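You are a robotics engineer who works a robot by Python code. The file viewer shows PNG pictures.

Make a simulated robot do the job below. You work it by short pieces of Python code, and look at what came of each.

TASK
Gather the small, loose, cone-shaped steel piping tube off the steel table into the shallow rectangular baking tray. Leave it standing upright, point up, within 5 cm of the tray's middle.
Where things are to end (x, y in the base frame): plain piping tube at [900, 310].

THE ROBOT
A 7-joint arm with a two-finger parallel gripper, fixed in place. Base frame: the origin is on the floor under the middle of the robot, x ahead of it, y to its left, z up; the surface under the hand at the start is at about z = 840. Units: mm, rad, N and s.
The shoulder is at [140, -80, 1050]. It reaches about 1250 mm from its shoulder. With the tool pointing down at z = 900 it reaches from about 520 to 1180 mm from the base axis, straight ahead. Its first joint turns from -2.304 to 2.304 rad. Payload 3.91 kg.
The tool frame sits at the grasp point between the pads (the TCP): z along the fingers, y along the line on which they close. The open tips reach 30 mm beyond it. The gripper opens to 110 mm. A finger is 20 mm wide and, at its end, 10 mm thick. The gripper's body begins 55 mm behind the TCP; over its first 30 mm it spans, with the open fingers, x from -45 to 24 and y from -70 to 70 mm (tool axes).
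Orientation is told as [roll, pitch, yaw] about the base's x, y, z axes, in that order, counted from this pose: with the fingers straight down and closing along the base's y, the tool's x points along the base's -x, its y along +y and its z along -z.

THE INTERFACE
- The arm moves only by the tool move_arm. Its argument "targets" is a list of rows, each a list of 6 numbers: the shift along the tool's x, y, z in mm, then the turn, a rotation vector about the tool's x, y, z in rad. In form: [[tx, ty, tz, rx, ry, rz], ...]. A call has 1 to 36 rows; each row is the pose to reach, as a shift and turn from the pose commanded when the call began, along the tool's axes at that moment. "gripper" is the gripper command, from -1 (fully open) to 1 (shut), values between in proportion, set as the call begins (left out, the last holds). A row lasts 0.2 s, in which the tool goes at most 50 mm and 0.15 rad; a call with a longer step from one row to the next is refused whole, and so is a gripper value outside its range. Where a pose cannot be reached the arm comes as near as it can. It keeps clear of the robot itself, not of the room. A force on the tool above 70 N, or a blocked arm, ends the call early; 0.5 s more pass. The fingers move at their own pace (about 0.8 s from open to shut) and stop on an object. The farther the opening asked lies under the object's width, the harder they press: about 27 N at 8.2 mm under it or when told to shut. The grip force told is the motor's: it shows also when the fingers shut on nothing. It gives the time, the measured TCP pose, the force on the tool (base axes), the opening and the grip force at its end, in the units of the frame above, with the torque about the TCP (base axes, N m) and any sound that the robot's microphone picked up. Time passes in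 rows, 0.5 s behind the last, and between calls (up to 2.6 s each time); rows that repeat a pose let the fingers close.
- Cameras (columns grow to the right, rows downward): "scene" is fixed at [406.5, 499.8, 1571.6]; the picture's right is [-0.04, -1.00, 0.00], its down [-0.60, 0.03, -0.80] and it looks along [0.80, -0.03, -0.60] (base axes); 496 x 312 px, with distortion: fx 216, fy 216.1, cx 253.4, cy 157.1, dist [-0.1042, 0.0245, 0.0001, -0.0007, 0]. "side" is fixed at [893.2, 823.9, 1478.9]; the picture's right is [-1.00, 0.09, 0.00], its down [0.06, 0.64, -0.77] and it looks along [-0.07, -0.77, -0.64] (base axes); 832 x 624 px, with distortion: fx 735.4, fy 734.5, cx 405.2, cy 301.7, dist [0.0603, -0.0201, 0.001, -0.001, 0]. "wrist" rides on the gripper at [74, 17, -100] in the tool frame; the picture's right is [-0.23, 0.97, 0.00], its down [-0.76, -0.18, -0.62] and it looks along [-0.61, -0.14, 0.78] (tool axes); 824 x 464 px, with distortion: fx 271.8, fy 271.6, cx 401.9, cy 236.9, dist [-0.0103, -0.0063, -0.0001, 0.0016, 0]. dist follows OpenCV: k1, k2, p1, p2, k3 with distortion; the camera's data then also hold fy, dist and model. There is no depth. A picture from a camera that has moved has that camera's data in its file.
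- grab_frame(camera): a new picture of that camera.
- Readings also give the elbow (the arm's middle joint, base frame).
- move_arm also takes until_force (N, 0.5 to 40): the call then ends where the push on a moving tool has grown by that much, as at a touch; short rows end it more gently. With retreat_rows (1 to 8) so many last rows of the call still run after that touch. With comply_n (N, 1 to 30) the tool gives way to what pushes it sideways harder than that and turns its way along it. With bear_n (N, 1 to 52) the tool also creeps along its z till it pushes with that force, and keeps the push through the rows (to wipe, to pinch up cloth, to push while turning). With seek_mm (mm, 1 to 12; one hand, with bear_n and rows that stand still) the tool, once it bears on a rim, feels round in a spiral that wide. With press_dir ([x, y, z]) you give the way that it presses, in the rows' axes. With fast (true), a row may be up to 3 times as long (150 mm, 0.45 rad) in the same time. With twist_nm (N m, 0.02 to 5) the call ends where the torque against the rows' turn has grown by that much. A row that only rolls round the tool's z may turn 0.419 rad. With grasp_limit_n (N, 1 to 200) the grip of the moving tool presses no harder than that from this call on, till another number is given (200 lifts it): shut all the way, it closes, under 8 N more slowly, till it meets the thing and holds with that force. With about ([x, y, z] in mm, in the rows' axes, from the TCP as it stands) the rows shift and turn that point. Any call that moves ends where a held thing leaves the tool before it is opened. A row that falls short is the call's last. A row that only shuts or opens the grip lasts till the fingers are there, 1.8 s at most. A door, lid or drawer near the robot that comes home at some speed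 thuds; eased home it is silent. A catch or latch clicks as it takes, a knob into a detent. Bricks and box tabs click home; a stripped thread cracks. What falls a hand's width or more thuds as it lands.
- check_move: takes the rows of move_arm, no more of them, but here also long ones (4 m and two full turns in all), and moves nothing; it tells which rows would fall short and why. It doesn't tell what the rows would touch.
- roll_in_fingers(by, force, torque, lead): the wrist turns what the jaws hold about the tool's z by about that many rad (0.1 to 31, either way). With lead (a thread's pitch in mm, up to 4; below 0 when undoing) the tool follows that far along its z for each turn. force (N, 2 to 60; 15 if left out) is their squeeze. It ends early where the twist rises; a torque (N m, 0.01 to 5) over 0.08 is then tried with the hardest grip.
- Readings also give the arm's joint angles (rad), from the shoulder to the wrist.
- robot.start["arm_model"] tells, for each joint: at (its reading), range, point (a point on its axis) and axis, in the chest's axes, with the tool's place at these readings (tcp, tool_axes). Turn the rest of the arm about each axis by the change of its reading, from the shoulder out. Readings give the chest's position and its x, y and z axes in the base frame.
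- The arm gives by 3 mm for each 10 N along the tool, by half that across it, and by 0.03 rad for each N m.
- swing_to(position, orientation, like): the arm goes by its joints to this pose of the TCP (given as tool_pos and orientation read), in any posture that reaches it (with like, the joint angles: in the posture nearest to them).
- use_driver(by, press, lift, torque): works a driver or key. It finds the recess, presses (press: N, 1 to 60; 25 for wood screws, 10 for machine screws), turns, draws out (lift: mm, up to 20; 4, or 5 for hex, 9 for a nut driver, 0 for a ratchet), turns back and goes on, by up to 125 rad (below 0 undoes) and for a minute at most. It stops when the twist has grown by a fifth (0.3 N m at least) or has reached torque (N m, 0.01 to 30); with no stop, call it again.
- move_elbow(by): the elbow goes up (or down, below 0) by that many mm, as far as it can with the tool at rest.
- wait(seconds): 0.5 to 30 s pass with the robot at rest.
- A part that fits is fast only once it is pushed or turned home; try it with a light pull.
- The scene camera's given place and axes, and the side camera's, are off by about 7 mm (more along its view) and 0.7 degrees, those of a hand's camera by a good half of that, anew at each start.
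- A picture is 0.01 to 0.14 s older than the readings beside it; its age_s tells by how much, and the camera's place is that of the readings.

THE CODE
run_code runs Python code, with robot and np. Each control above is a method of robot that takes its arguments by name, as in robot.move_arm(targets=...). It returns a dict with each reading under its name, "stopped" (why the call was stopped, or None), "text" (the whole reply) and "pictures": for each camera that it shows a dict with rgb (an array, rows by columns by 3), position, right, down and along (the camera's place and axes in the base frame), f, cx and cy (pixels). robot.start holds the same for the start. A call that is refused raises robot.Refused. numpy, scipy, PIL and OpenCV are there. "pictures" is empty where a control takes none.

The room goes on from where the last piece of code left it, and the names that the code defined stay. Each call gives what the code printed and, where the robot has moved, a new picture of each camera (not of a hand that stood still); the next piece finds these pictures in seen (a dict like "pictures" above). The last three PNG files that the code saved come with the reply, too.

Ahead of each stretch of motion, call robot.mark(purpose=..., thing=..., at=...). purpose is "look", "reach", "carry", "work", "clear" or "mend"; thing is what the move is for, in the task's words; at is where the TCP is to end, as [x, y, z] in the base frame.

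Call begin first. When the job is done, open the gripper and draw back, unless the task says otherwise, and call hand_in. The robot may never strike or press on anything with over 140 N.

Request:
begin()

```text
The code runs in /workdir/runs/start0.
time: 0.0
tool_pos: [639.1, 179.3, 1126.0]
orientation: [0.0, 0.0, -0.001]
ft_force: [-0.8, -0.3, -0.4]
moment: [-0.05, 0.0, -0.04]
width: 110.3
grasp_force: 0.0
joint angles: [-0.456, 0.152, 0.026, 2.023, -0.005, 0.967, 0.485]
elbow: [253.5, -21.7, 1577.7]
chest position: [139.9, -1.0, 1049.7]
chest axes: [[1.0, -0.0002, 0.0], [0.0002, 1.0, 0.0], [0.0, 0.0, 1.0]]
at 0 s; pictures: scene, wrist, side
```

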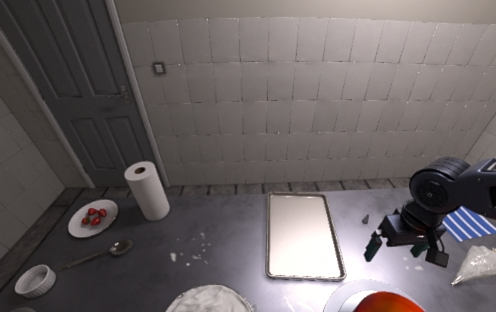

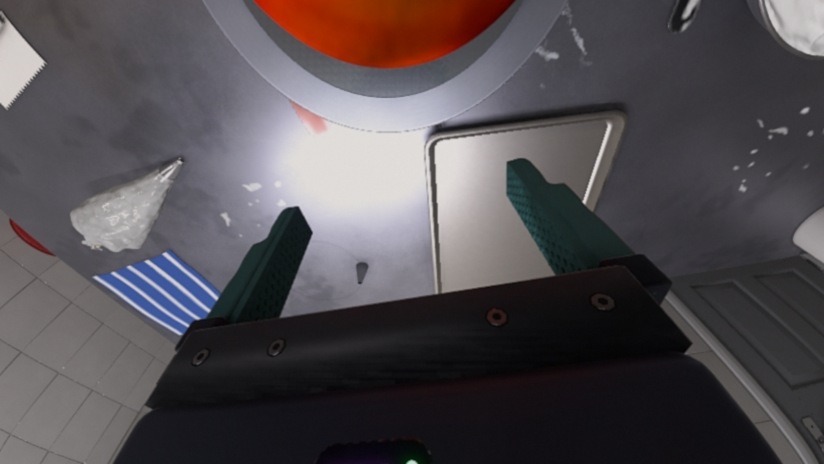

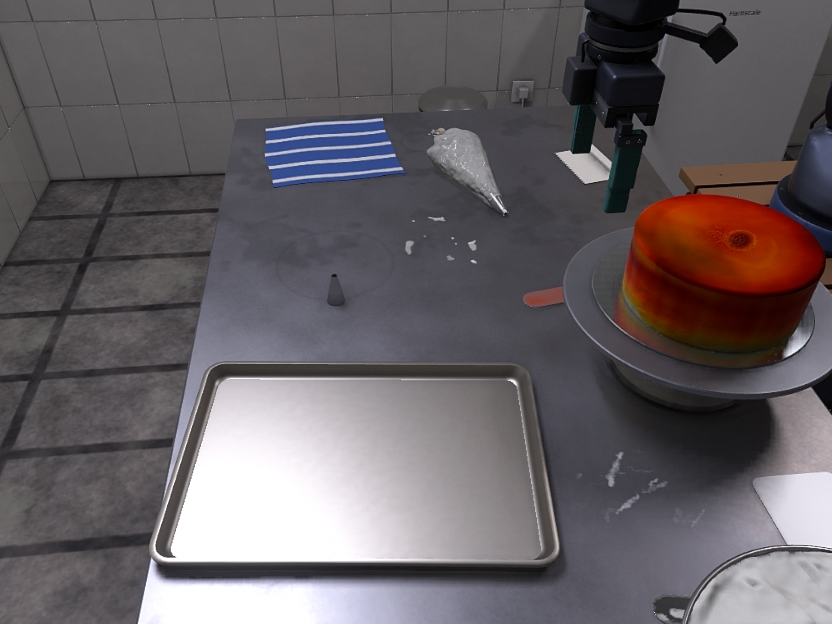

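```python
import cv2
from PIL import Image
S=robot.start
print(S.keys())
for k,v in S.items():
    if k not in('pictures','text'): print(k,v)
P=S['pictures']
for n,p in P.items():
    print(n,{k:v for k,v in p.items() if k!='rgb'})
def crop(p,box,s,name):
    im=Image.fromarray(p['rgb']).crop(box)
    im=im.resize((im.width*s,im.height*s),Image.BICUBIC); im.save(name)
crop(P['side'],(306,260,366,320),14,'a.png')
crop(P['wrist'],(332,242,392,302),14,'b.png')
crop(P['scene'],(345,200,385,240),20,'c.png')
```

```text
dict_keys(['stopped', 'text', 'time', 'tool_pos', 'orientation', 'ft_force', 'moment', 'width', 'grasp_force', 'joint angles', 'elbow', 'chest position', 'chest axes', 'pictures', 'arm_model'])
stopped None
time 0.0
tool_pos [639.1, 179.3, 1126.0]
orientation [0.0, 0.0, -0.001]
ft_force [-0.8, -0.3, -0.4]
moment [-0.05, 0.0, -0.04]
width 110.3
grasp_force 0.0
joint angles [-0.456, 0.152, 0.026, 2.023, -0.005, 0.967, 0.485]
elbow [253.5, -21.7, 1577.7]
chest position [139.9, -1.0, 1049.7]
chest axes [[1.0, -0.0002, 0.0], [0.0002, 1.0, 0.0], [0.0, 0.0, 1.0]]
arm_model {'at': [-0.45588, 0.15219, 0.02635, 2.02301, -0.00524, 0.96621, 0.48503], 'range': [[-2.25147, 2.25147], [-1.46608, 2.05949], [-2.56563, 2.56563], [0.03491, 2.56563], [-2.86234, 2.86234], [-2.00713, 2.00713], [-3.00197, 3.00197]], 'point': [[0.0, -80.0, -169.8], [-0.1, -80.0, 0.2], [22.0, -69.2, 160.6], [112.5, -23.5, 528.0], [251.4, 49.4, 473.9], [498.6, 179.5, 281.1], [498.6, 179.5, 211.1]], 'axis': [[0.0, 0.0, -1.0], [-0.4402, 0.8979, 0.0], [0.136, 0.0667, 0.9885], [-0.4634, 0.8861, 0.004], [0.7282, 0.3833, -0.5681], [-0.4661, 0.8848, -0.0004], [0.0005, -0.0002, -1.0]], 'slides': [False, False, False, False, False, False, False], 'tcp': [498.7, 179.5, 76.1], 'tool_axes': [[-1.0, 0.0002, -0.0005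], [0.0002, 1.0, -0.0002], [0.0005, -0.0002, -1.0]]}
scene {'position': array([ 406.5,  499.8, 1571.6]), 'right': array([-0.0435, -0.9991,  0.    ]), 'down': array([-0.6013,  0.0262, -0.7986]), 'along': array([ 0.7979, -0.0347, -0.6019]), 'f': 216.0, 'cx': 253.4, 'cy': 157.1, 'fy': 216.1, 'dist': array([-1.042e-01,  2.450e-02,  1.000e-04, -7.000e-04,  0.000e+00]), 'model': 'radial', 'age_s': 0.028}
wrist {'position': array([ 564.9,  197.2, 1225.9]), 'right': array([ 2.274e-01,  9.738e-01, -4.000e-04]), 'down': array([ 0.7611, -0.1775,  0.6239]), 'along': array([ 0.6074, -0.1422, -0.7815]), 'f': 271.8, 'cx': 401.9, 'cy': 236.9, 'fy': 271.6, 'dist': array([-0.0103, -0.0063, -0.0001,  0.0016,  0.    ]), 'model': 'radial', 'age_s': 0.04}
side {'position': array([ 893.2,  823.9, 1478.9]), 'right': array([-0.996 ,  0.0895,  0.    ]), 'down': array([ 0.0571,  0.6362, -0.7694]), 'along': array([-0.0688, -0.7663, -0.6388]), 'f': 735.4, 'cx': 405.2, 'cy': 301.7, 'fy': 734.5, 'dist': array([ 0.0603, -0.0201,  0.001 , -0.001 ,  0.    ]), 'model': 'radial', 'age_s': 0.018}
at 0 s; pictures: a.png, b.png, c.png
```

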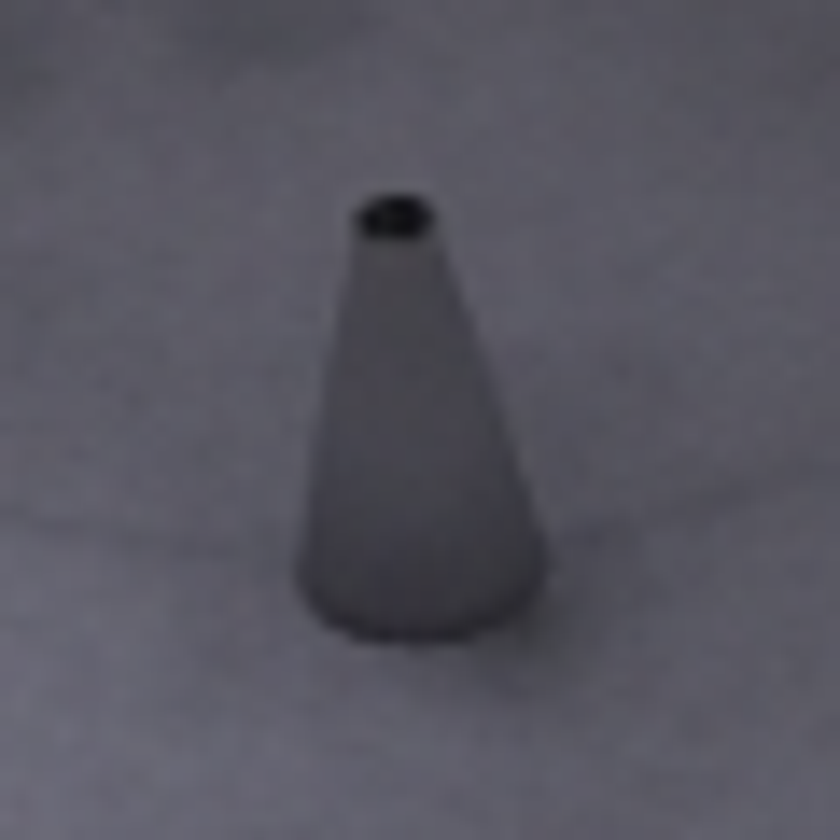

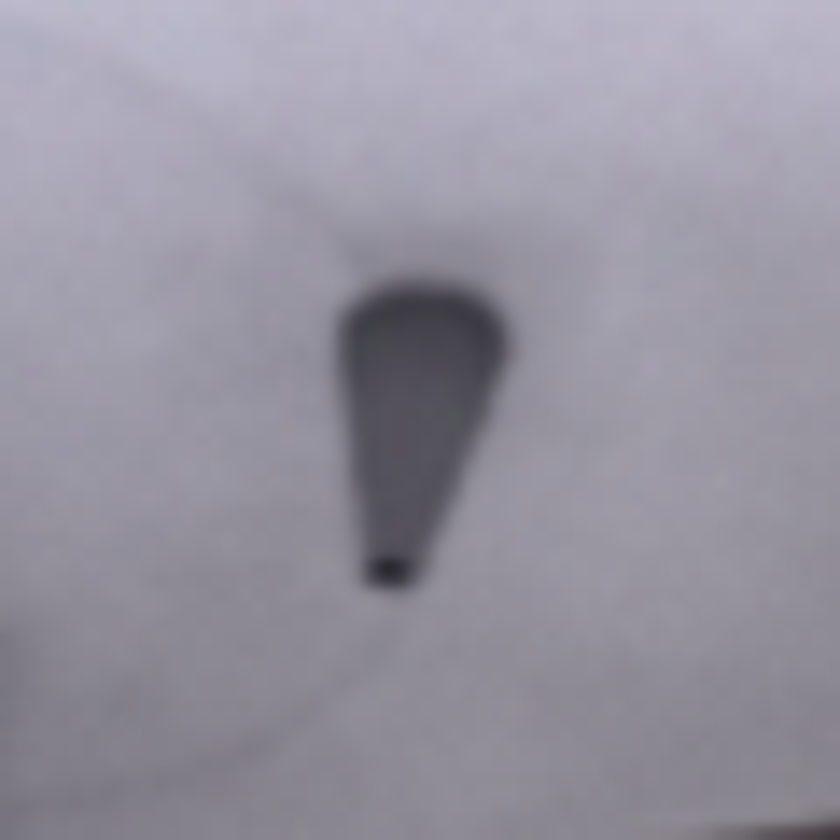

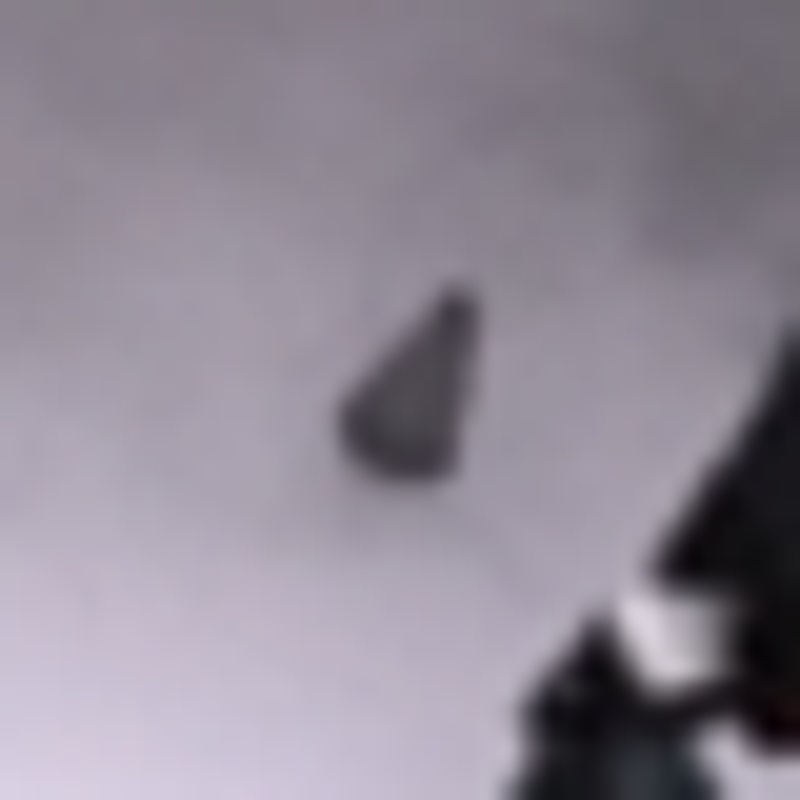

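```python
def KD(p): return np.array([[p['f'],0,p['cx']],[0,p['fy'],p['cy']],[0,0,1.]]),np.array(p['dist'],float)
def ray(p,uv):
    K,D=KD(p)
    x=cv2.undistortPointsIter(np.array([[uv]],float),K,D,None,None,(3,100,1e-10))[0,0]
    d=x[0]*p['right']+x[1]*p['down']+p['along']
    return np.array(p['position'],float),d/np.linalg.norm(d)
def onz(p,uv,z):
    o,d=ray(p,uv); return o+d*(z-o[2])/d[2]
def tri(obs):
    A=np.zeros((3,3));b=np.zeros(3);rs=[ray(p,uv) for p,uv in obs]
    for o,d in rs:
        M=np.eye(3)-np.outer(d,d);A+=M;b+=M@o
    X=np.linalg.solve(A,b)
    return X,[round(float(np.linalg.norm(np.cross(X-o,d))),1) for o,d in rs]
def proj(p,X):
    K,D=KD(p);R=np.array([p['right'],p['down'],p['along']])
    Xc=(np.atleast_2d(X)-p['position'])@R.T
    return cv2.projectPoints(Xc,np.zeros(3),np.zeros(3),K,D)[0][:,0]
np.set_printoptions(precision=1,suppress=True)
def c2(box,s,x,y): return (box[0]+x/s-.5,box[1]+y/s-.5)
top=[(P['side'],c2((306,260),14,394,216)),(P['wrist'],c2((332,242),14,390,572)),(P['scene'],c2((345,200),20,460,297))]
base=[(P['side'],c2((306,260),14,422,570)),(P['wrist'],c2((332,242),14,424,342)),(P['scene'],c2((345,200),20,398,435))]
print(tri(top),tri(base))
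print(tri(top[:2]),tri(base[:2]))
for p,uv in base: print(onz(p,uv,840))
print('width side',np.linalg.norm(onz(P['side'],c2((306,260),14,297,575),840)-onz(P['side'],c2((306,260),14,547,565),840)))
print('width wrist',np.linalg.norm(onz(P['wrist'],c2((332,242),14,338,335),840)-onz(P['wrist'],c2((332,242),14,511,350),840)))
for uv in [(208,362),(528,363),(561,566),(148,564)]: print('tray side',onz(P['side'],uv,860))
for uv in [(266,193),(325,193),(347,280),(266,278)]: print('tray scene',onz(P['scene'],uv,860))
for uv in [(425,135),(627,108)]: print('tray wrist',onz(P['wrist'],uv,860))
crop(P['side'],(130,330,590,600),3,'a.png')
crop(P['wrist'],(400,80,660,310),4,'b.png')
crop(P['scene'],(240,170,496,312),5,'c.png')
```

```text
(array([919.9,  26. , 877.6]), [7.4, 6.0, 10.6]) (array([920. ,  24.9, 832.8]), [7.8, 6.7, 11.4])
(array([920.4,  33.3, 877.8]), [3.5, 3.5]) (array([920.6,  32.7, 833.4]), [3.7, 3.7])
[918.5  45.8 840. ]
[918.7  32.5 840. ]
[915.   16.7 840. ]
width side 24.229822011503614
width wrist 24.51261696392407
tray side [1070.9  172.6  860. ]
tray side [690.6 208.9 860. ]
tray side [718.6 470.7 860. ]
tray side [1093.5  433.7  860. ]
tray scene [1079.5  413.8  860. ]
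tray scene [1065.3  145.7  860. ]
tray scene [681.3 186.4 860. ]
tray scene [706.  446.3 860. ]
tray wrist [687.6 199.8 860. ]
tray wrist [711.1 453.7 860. ]
at 0 s; pictures: a.png, b.png, c.png
```

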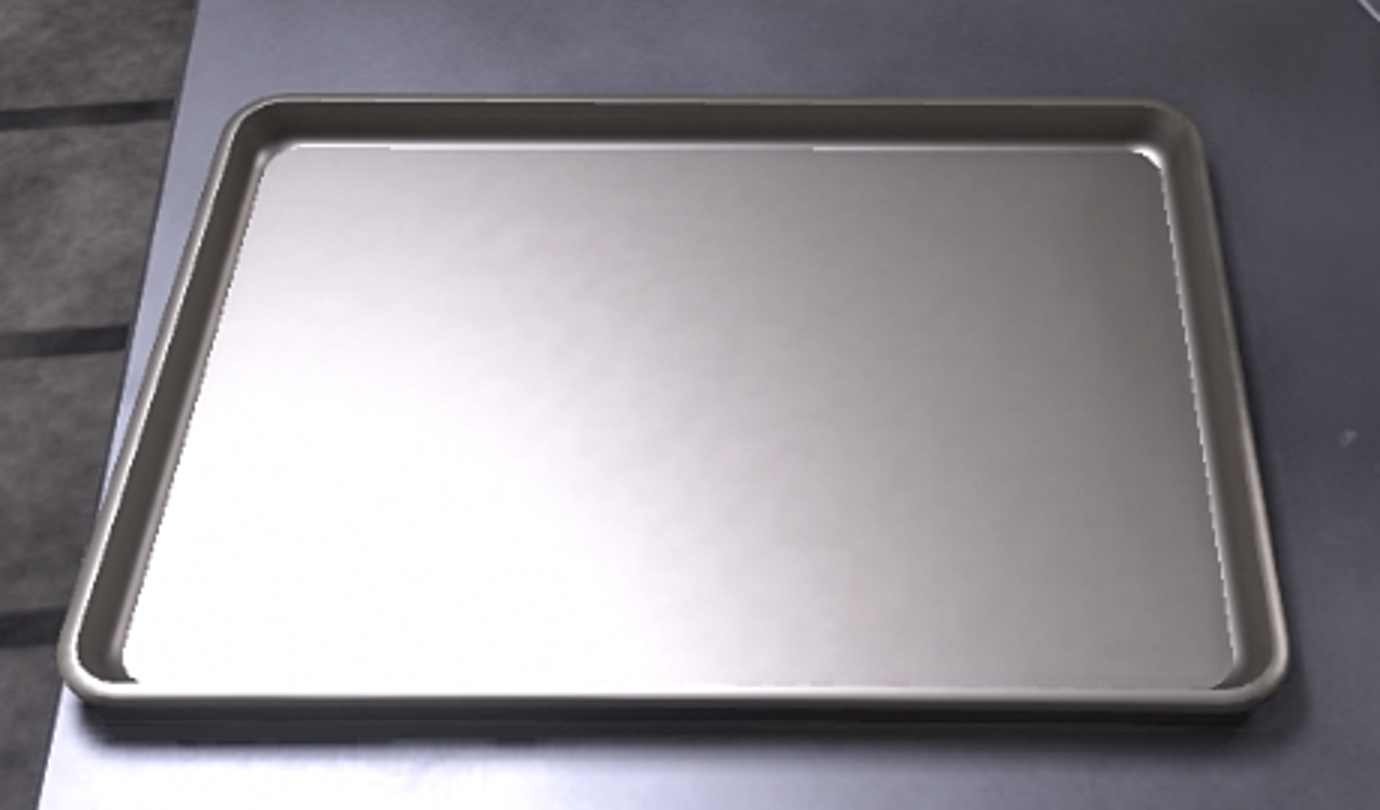

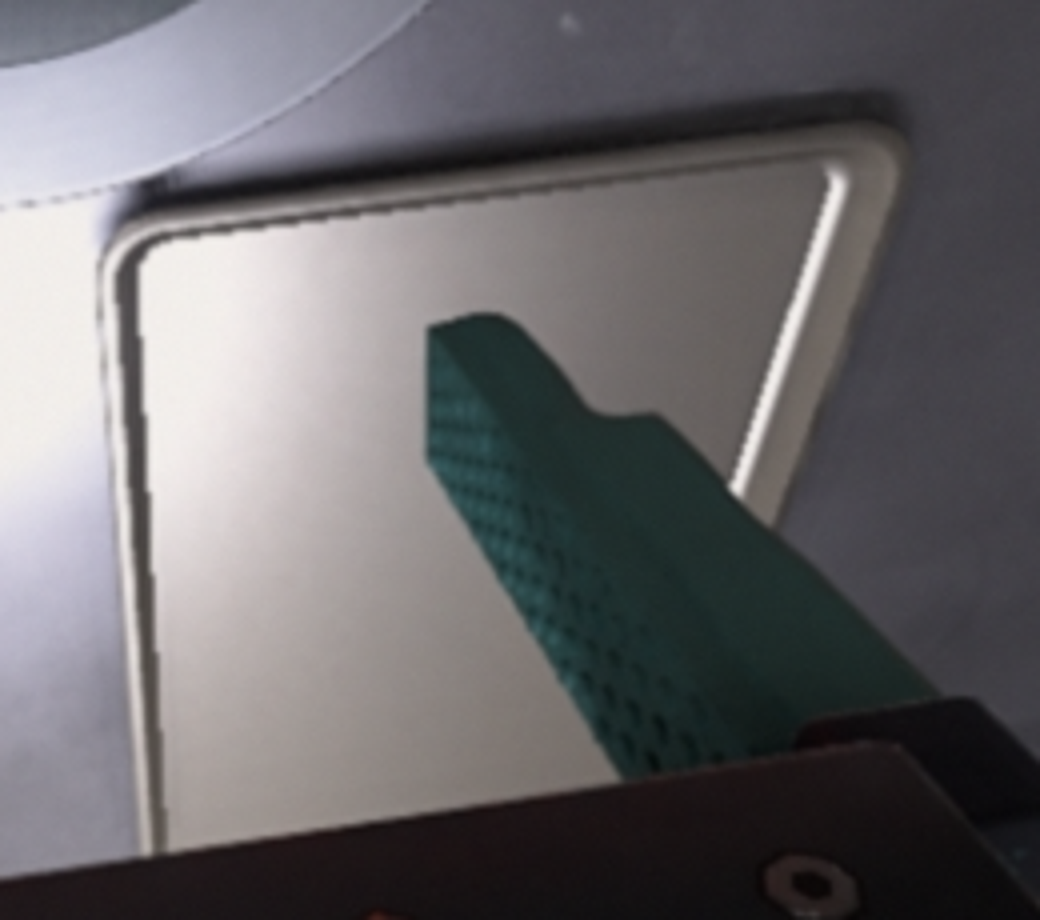

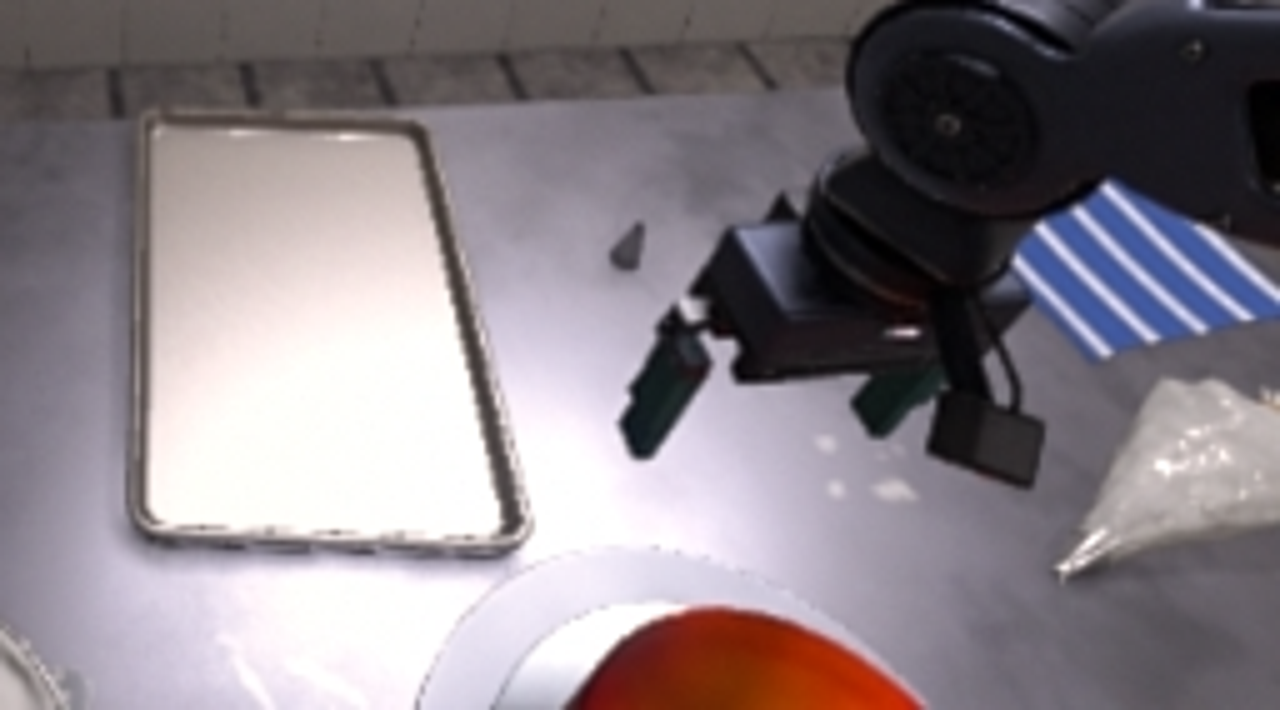

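```python
cmd=np.array(S['tool_pos'],float)
T=np.array([-1,1,-1.])
def bez(pts,n=400):
    pts=np.array(pts,float);t=np.linspace(0,1,n)[:,None,None]
    q=np.repeat(pts[None],n,0)
    while q.shape[1]>1: q=q[:,:-1]*(1-t)+q[:,1:]*t
    return q[:,0]
def sample(path,n):
    s=np.r_[0,np.cumsum(np.linalg.norm(np.diff(path,axis=0),axis=1))]
    u=np.arange(1,n+1)/n; u=(1-np.cos(np.pi*u))/2*s[-1]
    return np.stack([np.interp(u,s,path[:,i]) for i in range(3)],1)
def rows(W): return [[*map(float,(w-cmd)*T),0,0,0] for w in W]
def go(ctrl,n,**k):
    global cmd
    W=sample(bez([cmd]+list(ctrl)),n)
    print('max step',np.linalg.norm(np.diff(np.vstack([cmd,W]),axis=0),axis=1).max())
    r=robot.move_arm(targets=rows(W),**k)
    cmd=W[-1].copy()
    print(r['text']); return r
goal=np.array([919,31,940.])
ctrl=[[790,100,1126],[919,31,1080],goal]
W=sample(bez([cmd]+ctrl),14)
print(W)
c=robot.check_move(targets=rows(W)); print(c['text'])
```

```text
[[ 643.7  176.9 1126. ]
 [ 657.1  169.8 1125.8]
 [ 678.8  158.4 1124.9]
 [ 707.6  143.2 1122.5]
 [ 741.8  125.2 1117.5]
 [ 779.4  105.2 1108.7]
 [ 817.9   84.8 1094.5]
 [ 853.9   65.7 1073.8]
 [ 883.6   49.9 1046.3]
 [ 903.6   39.2 1014.7]
 [ 914.1   33.6  984.4]
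 [ 918.    31.5  960.3]
 [ 918.9   31.   945.2]
 [ 919.    31.   940. ]]
every row is in reach
at 0 s; pictures: scene, wrist, side
```

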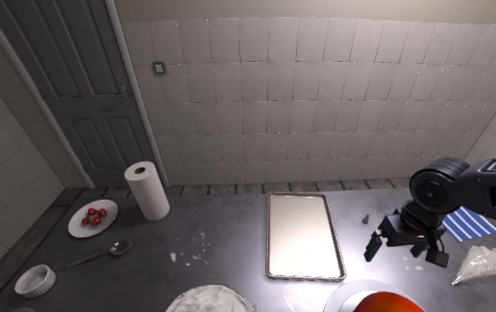

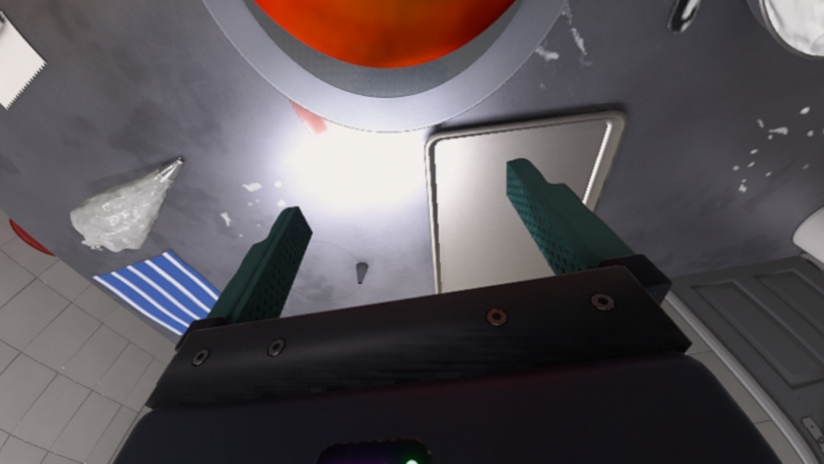

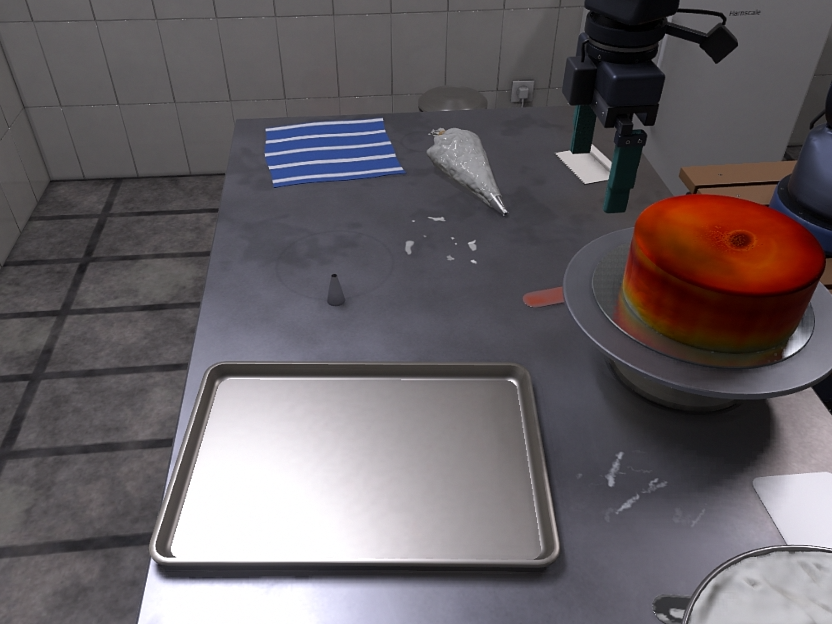

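```python
robot.mark(purpose="reach",thing="piping tube",at=[919,31,940])
r1=go(ctrl,14,gripper=0.0)
P1={n:robot.grab_frame(camera=n) for n in ['wrist','side','scene']}
print(P1['wrist'].keys())
```

```text
max step 45.77548007244861
time: 3.3
tool_pos: [919.4, 32.3, 940.2]
orientation: [0.0, 0.0, -0.001]
ft_force: [0.5, -0.3, -0.5]
moment: [0.01, -0.01, 0.04]
width: 55.4
grasp_force: 0.1
joint angles: [-0.173, 0.693, -0.044, 1.592, 0.037, 0.859, 0.115]
elbow: [514.8, -17.6, 1437.2]
joints allow a turn about the tool's z of: [3.491, -3.84]
chest position: [139.9, -1.0, 1049.7]
chest axes: [[1.0, -0.0002, -0.0001], [0.0002, 1.0, 0.0], [0.0001, 0.0, 1.0]]
dict_keys(['stopped', 'text', 'taken', 'pictures'])
at 3 s; pictures: scene, wrist, side
```

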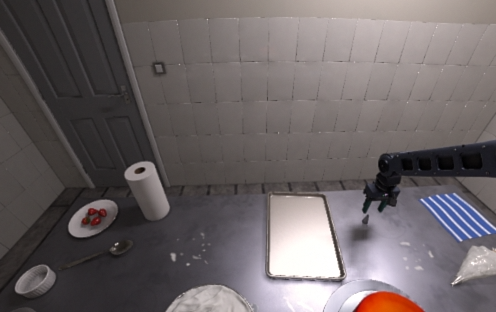

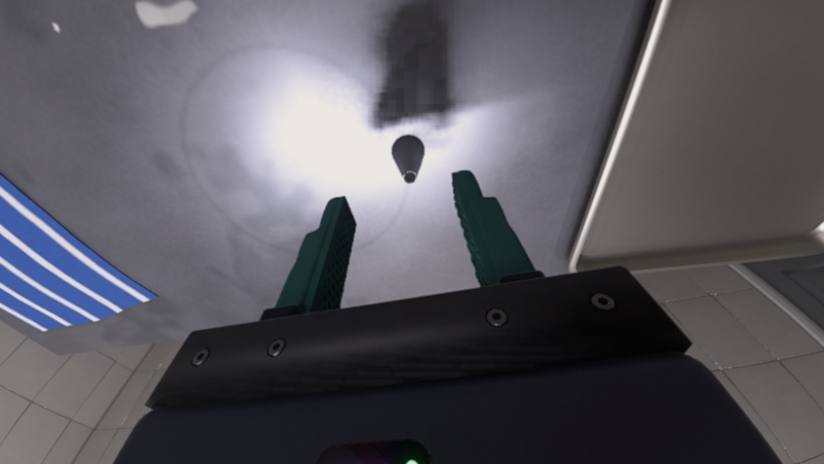

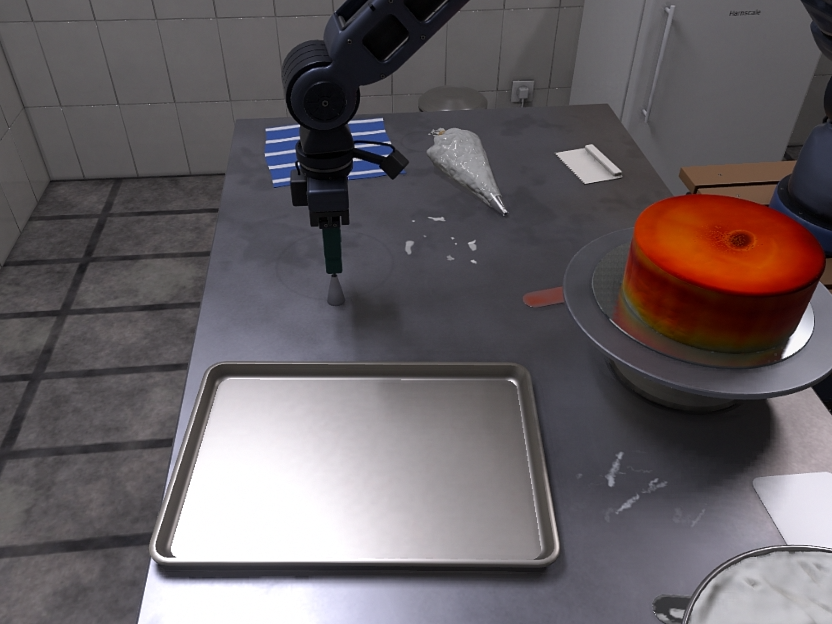

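```python
P1={n:P1[n]['pictures'][n] for n in P1}
print({k:v for k,v in P1['wrist'].items() if k!='rgb'})
crop(P1['wrist'],(315,120,495,240),8,'a.png')
crop(P1['side'],(300,235,370,315),12,'b.png')
crop(P1['scene'],(350,185,400,235),18,'c.png')
```

```text
{'position': array([ 844.1,   47.7, 1040.2]), 'right': array([ 0.2,  1. , -0. ]), 'down': array([ 0.8, -0.2,  0.6]), 'along': array([ 0.6, -0.1, -0.8]), 'f': 271.8, 'cx': 401.9, 'cy': 236.9, 'fy': 271.6, 'dist': array([-0., -0., -0.,  0.,  0.]), 'model': 'radial', 'age_s': 0.042}
at 3 s; pictures: a.png, b.png, c.png
```

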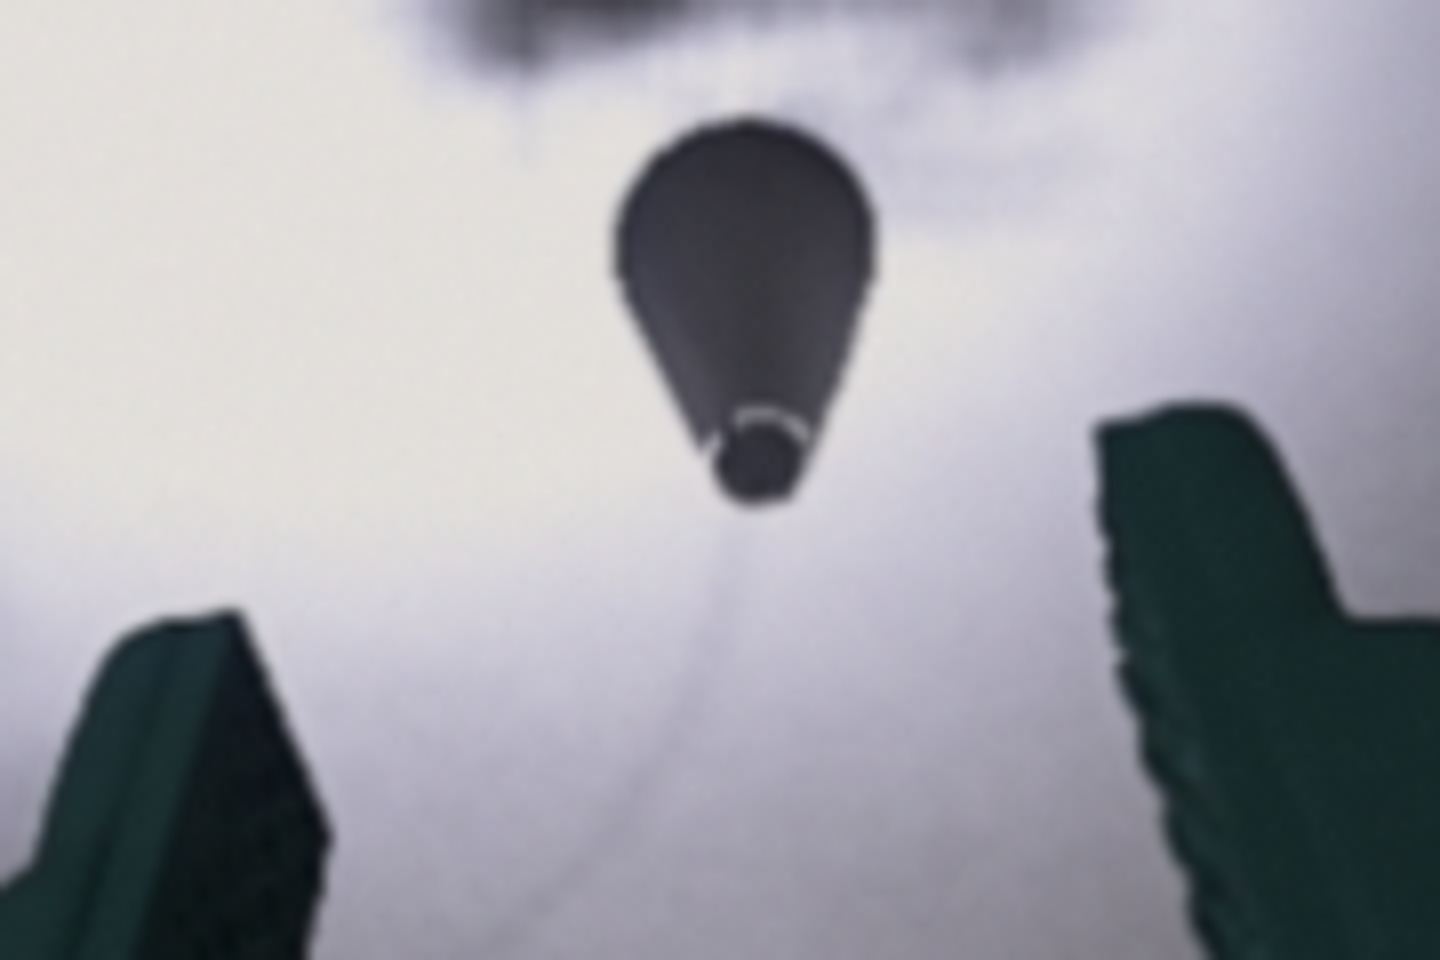

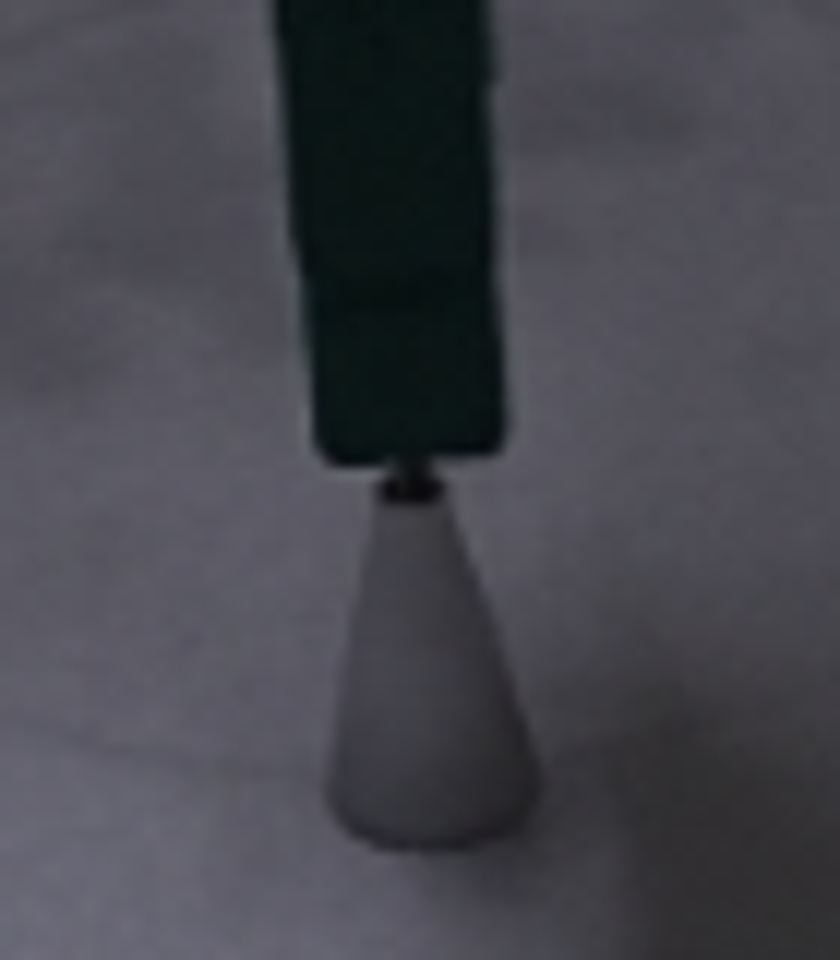

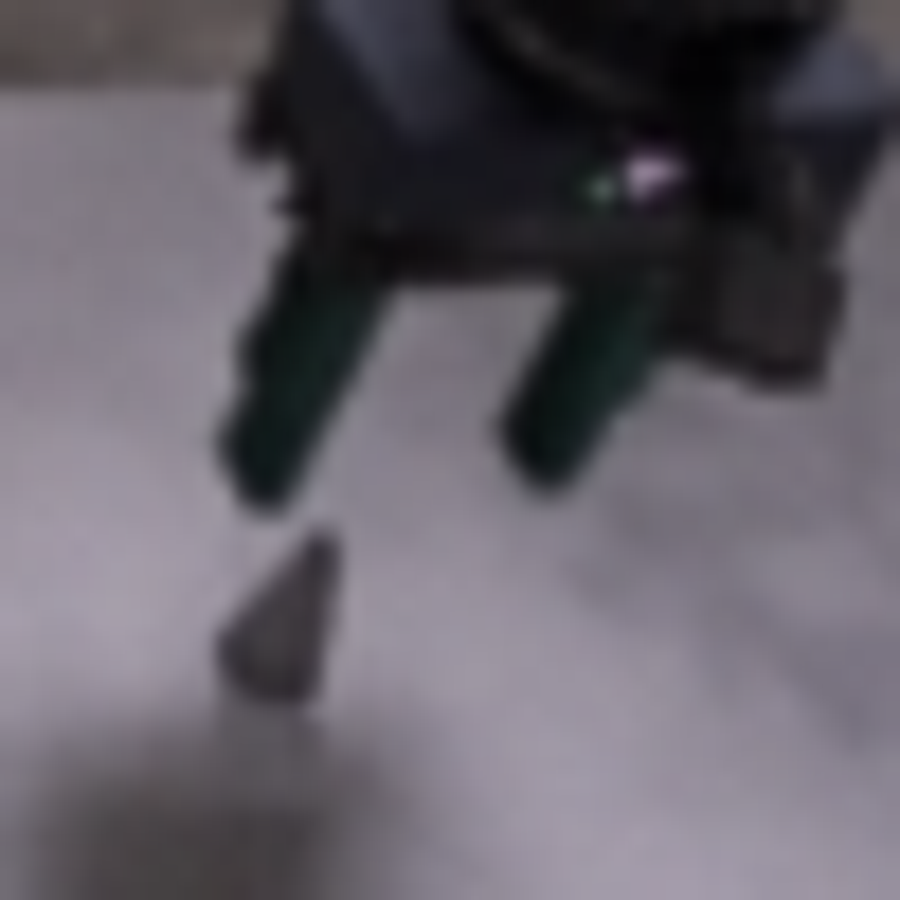

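```python
w0,w1,sd,sc=P['wrist'],P1['wrist'],P['side'],P['scene']
t0=np.array(S['tool_pos']);t1=np.array(r1['tool_pos'])
B=(315,120)
top1=c2(B,8,758,460);base1=c2(B,8,746,245)
print('top',tri([(w0,top[1][1]),(w1,top1)]),'base',tri([(w0,base[1][1]),(w1,base1)]))
for nm,off,uv in [('R near',[-10,-27.7,-30],c2(B,8,240,607)),('R far',[10,-27.7,-30],c2(B,8,332,838)),('L near',[-10,27.7,-30],c2(B,8,1093,427))]:
    print(nm,proj(w1,t1+off),np.array(uv),onz(w1,uv,t1[2]-30)-t1)
print('side tip',proj(sd,t1+np.array([[10,37.7,-30],[-10,37.7,-30]])),c2((300,235),12,315,468),c2((300,235),12,508,455))
print('side tip0',proj(sd,t0+np.array([[10,65,-30],[-10,65,-30],[10,-55,-30],[-10,-55,-30]])))
print('scene tip',proj(sc,t1+np.array([[-10,32.7,-30],[-10,-32.7,-30]])),c2((350,185),18,265,515),c2((350,185),18,548,490))
crop(sd,(560,130,650,225),10,'a.png')
crop(w0,(260,145,560,255),5,'b.png')
```

```text
top (array([919.1,  33.9, 883.9]), [1.1, 1.1]) base (array([918.1,  33.9, 841.4]), [1.1, 1.1])
R near [[351.9 193.3]] [344.5 195.4] [ -9.7 -32.1 -30. ]
R far [[363.4 222.5]] [356.  224.2] [ 10.2 -32.4 -30. ]
L near [[454.2 171.7]] [451.1 172.9] [ -9.7  26.1 -30. ]
side tip [[324.  270.4]
 [339.7 269.5]] (325.75, 273.5) (341.8333333333333, 272.4166666666667)
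side tip0 [[605.4 209.7]
 [626.  208.6]
 [572.4 149.6]
 [590.6 148.8]]
scene tip [[359.3 212.2]
 [374.7 211.2]] (364.22222222222223, 213.11111111111111) (379.94444444444446, 211.72222222222223)
at 3 s; pictures: a.png, b.png
```

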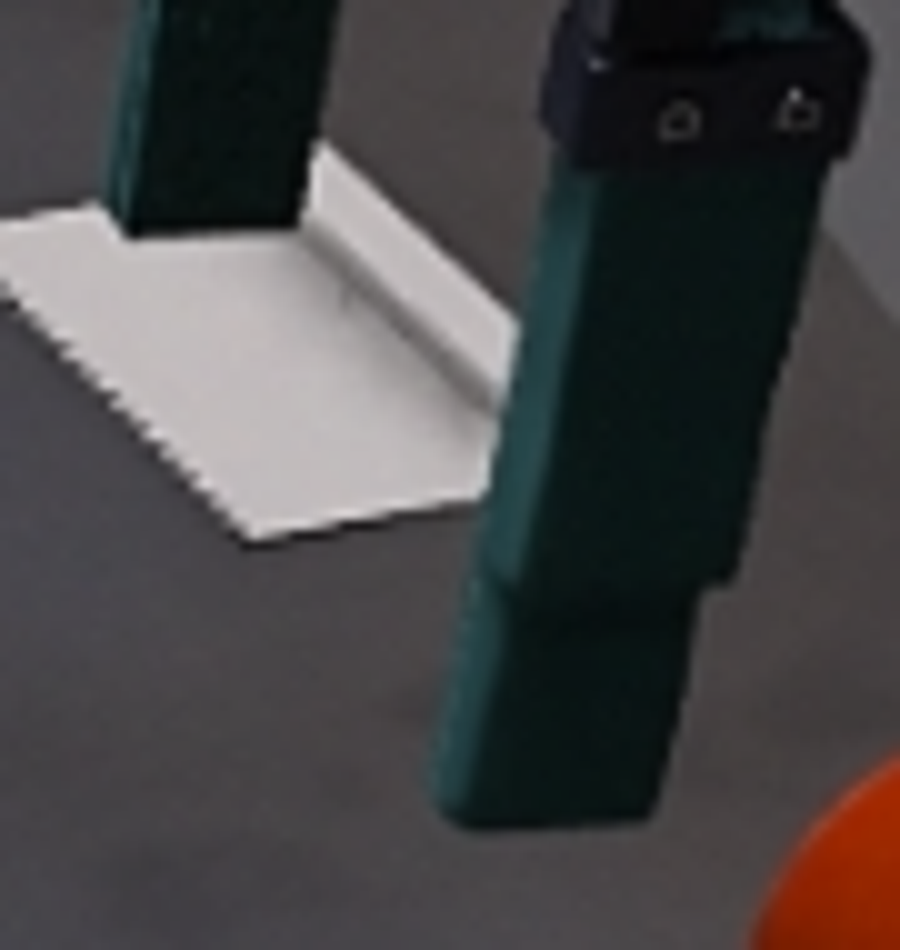

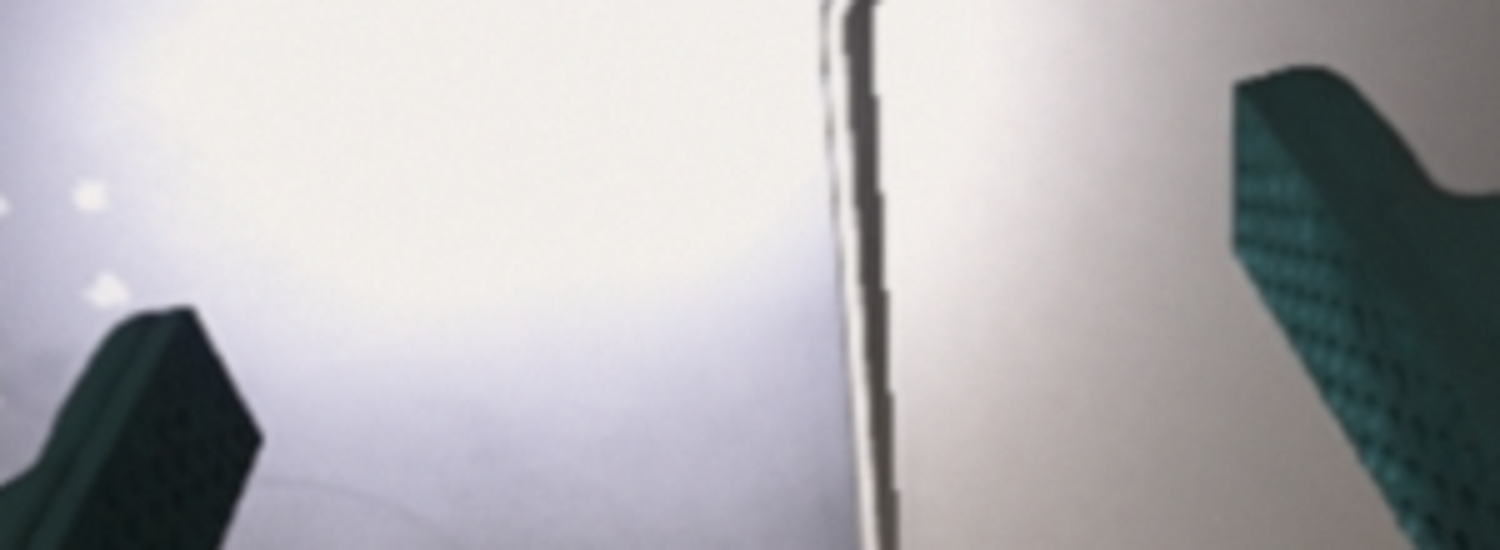

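```python
from scipy.optimize import least_squares
from scipy.spatial.transform import Rotation as Ro
def adj(p,x):
    q=dict(p);R=Ro.from_rotvec(x[3:6]).as_matrix()
    q['position']=p['position']+x[:3]
    for k in('right','down','along'): q[k]=R@p[k]
    return q
B0=(260,145)
# known: (cam, tcp, side sign, xoff, half opening, outer, uv, sigma)
kn=[('w1',t1,-1,-10,27.7,0,c2(B,8,240,607),.5),('w1',t1,-1,10,27.7,0,c2(B,8,332,838),.5),('w1',t1,1,-10,27.7,0,c2(B,8,1093,427),.5),
('w0',t0,-1,-10,55.15,0,c2(B0,5,192,305),.5),('w0',t0,-1,10,55.15,0,c2(B0,5,264,438),.5),('w0',t0,1,-10,55.15,0,c2(B0,5,1233,84),.5),('w0',t0,1,10,55.15,0,c2(B0,5,1233,250),.5),
('sd',t0,-1,10,55.15,0,c2((560,130),10,128,240),.7),('sd',t0,-1,-10,55.15,0,c2((560,130),10,298,231),.7),
('sd',t0,1,10,55.15,8,c2((560,130),10,455,830),1.2),('sd',t0,1,-10,55.15,8,c2((560,130),10,652,820),1.2),
('sd',t1,1,10,27.7,8,c2((300,235),12,315,468),1.2),('sd',t1,1,-10,27.7,8,c2((300,235),12,508,455),1.2),
('sc',t1,1,-10,27.7,5,c2((350,185),18,265,515),.7),('sc',t1,-1,-10,27.7,5,c2((350,185),18,548,490),.7)]
ob={'top':[('sd',top[0][1]),('w0',top[1][1]),('sc',top[2][1]),('w1',top1)],'base':[('sd',base[0][1]),('w0',base[1][1]),('sc',base[2][1]),('w1',base1)]}
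def cams(x): return {'w0':adj(w0,x[:6]),'w1':adj(w1,x[:6]),'sd':adj(sd,x[6:12]),'sc':adj(sc,x[12:18])}
def res(x):
    C=cams(x);r=[]
    r+=list(x[:3]/3)+list(x[3:6]/.006)+list(x[6:9]/6)+list(x[9:12]/.01)+list(x[12:15]/6)+list(x[15:18]/.01)
    r+=[x[22]/1.,x[23]/.7]
    for c,t,s,xo,h,o,uv,sg in kn:
        r+=list((proj(C[c],t+[xo*(1+x[23]/10),s*(h+o+x[22]),-30])[0]-uv)/sg)
    for k,z in(('top',x[20]),('base',x[21])):
        for c,uv in ob[k]: r+=list((proj(C[c],np.array([x[18],x[19],z]))[0]-uv)/.6)
    return np.array(r)
x0=np.r_[np.zeros(18),919,34,884,840,0,0]
f=least_squares(res,x0,x_scale='jac');x=f.x
sig=np.sqrt(np.diag(np.linalg.inv(f.jac.T@f.jac)))
print(x[18:],sig[18:],x[:3],x[6:9],x[12:15]);print(f.fun)
C=cams(x)
cs=[onz(C['sd'],uv,862) for uv in [(208,362),(528,363),(561,566),(148,564)]];print(cs,np.mean(cs,0))
print('dia',np.linalg.norm(onz(C['w1'],c2(B,8,614,250),x[21])-onz(C['w1'],c2(B,8,877,240),x[21])))
```

```text
[919.5  36.1 882.9 838.8   1.5  -0.2] [0.6 0.4 1.3 1.6 0.3 0.1] [-0.5  1.6 -0.9] [1.4 4.7 1. ] [ 2.2  4.7 -0.8]
[-0.2  0.5 -0.3 -0.1 -0.2  0.2  0.2  0.8  0.2 -0.7  0.1  0.   0.4  0.8
 -0.1  1.  -0.2  0.9  1.5 -0.3  4.2  1.1  4.5  0.2  6.3  1.1 -5.  -1.2
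 -3.7 -0.3 -3.3 -1.  -3.4 -0.  -0.6 -0.3  0.4 -0.3  0.1  0.5  0.3  0.5
 -0.4  0.3 -1.   0.5 -0.7 -0.6  0.2 -0.2  0.3 -0.4  1.3  0.1  0.4  0.4
 -0.7 -0.2  0.3 -0.   1.7 -0.4 -0.2  0.2 -0.1  0.6]
[array([1073.,  169.,  862.]), array([690.4, 205.5, 862. ]), array([719. , 469.9, 862. ]), array([1095. ,  432.8,  862. ])] [894.3 319.3 862. ]
dia 24.763753662078688
at 3 s; pictures: none, as the robot has not moved
```

```python
print(w0['position']-t0, w1['position']-t1, r1['pictures']['wrist']['position'], seen['wrist']['position'])
t1b=w1['position']-(w0['position']-t0)
kn=[(c,(t1b if t is t1 else t),*rest) for c,t,*rest in kn]
f=least_squares(res,x0,x_scale='jac');x=f.x
sig=np.sqrt(np.diag(np.linalg.inv(f.jac.T@f.jac)))
print(t1b,x[18:],sig[18:],x[:3],x[6:9],x[12:15]);print(f.fun)
C=cams(x)
cs=[onz(C['sd'],uv,862) for uv in [(208,362),(528,363),(561,566),(148,564)]];print(cs,np.mean(cs,0))
```

```text
Traceback (most recent call last):
  File "code8", line 2, in <module>
    print(w0['position']-t0, w1['position']-t1, r1['pictures']['wrist']['position'], seen['wrist']['position'])
                                                ~~~~~~~~~~~~~~^^^^^^^^^
KeyError: 'wrist'
at 3 s; pictures: none, as the robot has not moved
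```

```python
print(w0['position']-t0, w1['position']-t1, seen['wrist']['position'])
t1b=w1['position']-(w0['position']-t0)
kn=[(c,(t1b if t is t1 else t),*rest) for c,t,*rest in kn]
f=least_squares(res,x0,x_scale='jac');x=f.x
sig=np.sqrt(np.diag(np.linalg.inv(f.jac.T@f.jac)))
print(t1b,x[18:],sig[18:],x[:3],x[6:9],x[12:15]);print(f.fun)
C=cams(x)
cs=[onz(C['sd'],uv,862) for uv in [(208,362),(528,363),(561,566),(148,564)]];print(cs,np.mean(cs,0))
```

```text
[-74.2  17.9  99.9] [-75.3  15.4 100. ] [ 844.1   47.7 1040.2]
[918.3  29.8 940.3] [919.1  35.3 883.3 839.4   1.   -0.3] [0.6 0.3 1.3 1.6 0.3 0.1] [-0.7 -0.3 -1.8] [0.5 1.9 0.7] [ 1.8  4.  -0.7]
[-0.2 -0.1 -0.6  0.7 -0.6  0.4  0.1  0.3  0.1 -0.7 -0.2 -0.2  0.3  0.7
 -0.1  1.  -0.2  0.7  1.  -0.5 -0.2  0.3  0.2 -0.8 -0.6  0.4 -0.3 -0.4
  0.5  0.2  0.5 -0.1 -0.1  0.1 -0.5 -0.2  0.3 -0.2  0.1  0.4  0.2  0.3
  0.  -0.3 -0.8 -0.1 -0.2 -0.5  0.3 -0.1  0.1 -0.1  0.1  0.4  0.   0.4
 -0.1 -0.2  0.2  0.1  0.3 -0.1 -0.5  0.1 -0.1  0.4]
[array([1072.7,  166.3,  862. ]), array([690.6, 204.5, 862. ]), array([719.6, 468.2, 862. ]), array([1095.2,  429.9,  862. ])] [894.5 317.2 862. ]
at 3 s; pictures: none, as the robot has not moved
```

```python
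robot.mark(purpose="reach",thing="piping tube",at=[919.3,35.5,873])
r2=go([[919.3,35.5,920],[919.3,35.5,873]],6)
P2={n:robot.grab_frame(camera=n)['pictures'][n] for n in ['wrist','side']}
print(P2['wrist']['position']-(w0['position']-t0))
crop(P2['wrist'],(315,140,495,280),7,'a.png')
crop(P2['side'],(300,250,370,330),12,'b.png')
```

```text
max step 16.81457134994779
time: 5.0
tool_pos: [919.6, 34.7, 873.5]
orientation: [0.0, 0.0, -0.001]
ft_force: [0.1, 0.1, -1.1]
moment: [-0.02, -0.04, 0.0]
width: 55.4
grasp_force: 0.0
joint angles: [-0.175, 0.771, -0.038, 1.604, 0.038, 0.768, 0.117]
elbow: [542.1, -8.8, 1405.4]
joints allow a turn about the tool's z of: [3.491, -3.84]
chest position: [139.9, -1.0, 1049.7]
chest axes: [[1.0, -0.0002, -0.0001], [0.0002, 1.0, 0.0], [0.0001, 0.0, 1.0]]
[918.7  34.5 872.9]
at 5 s; pictures: scene, wrist, side, a.png, b.png
```

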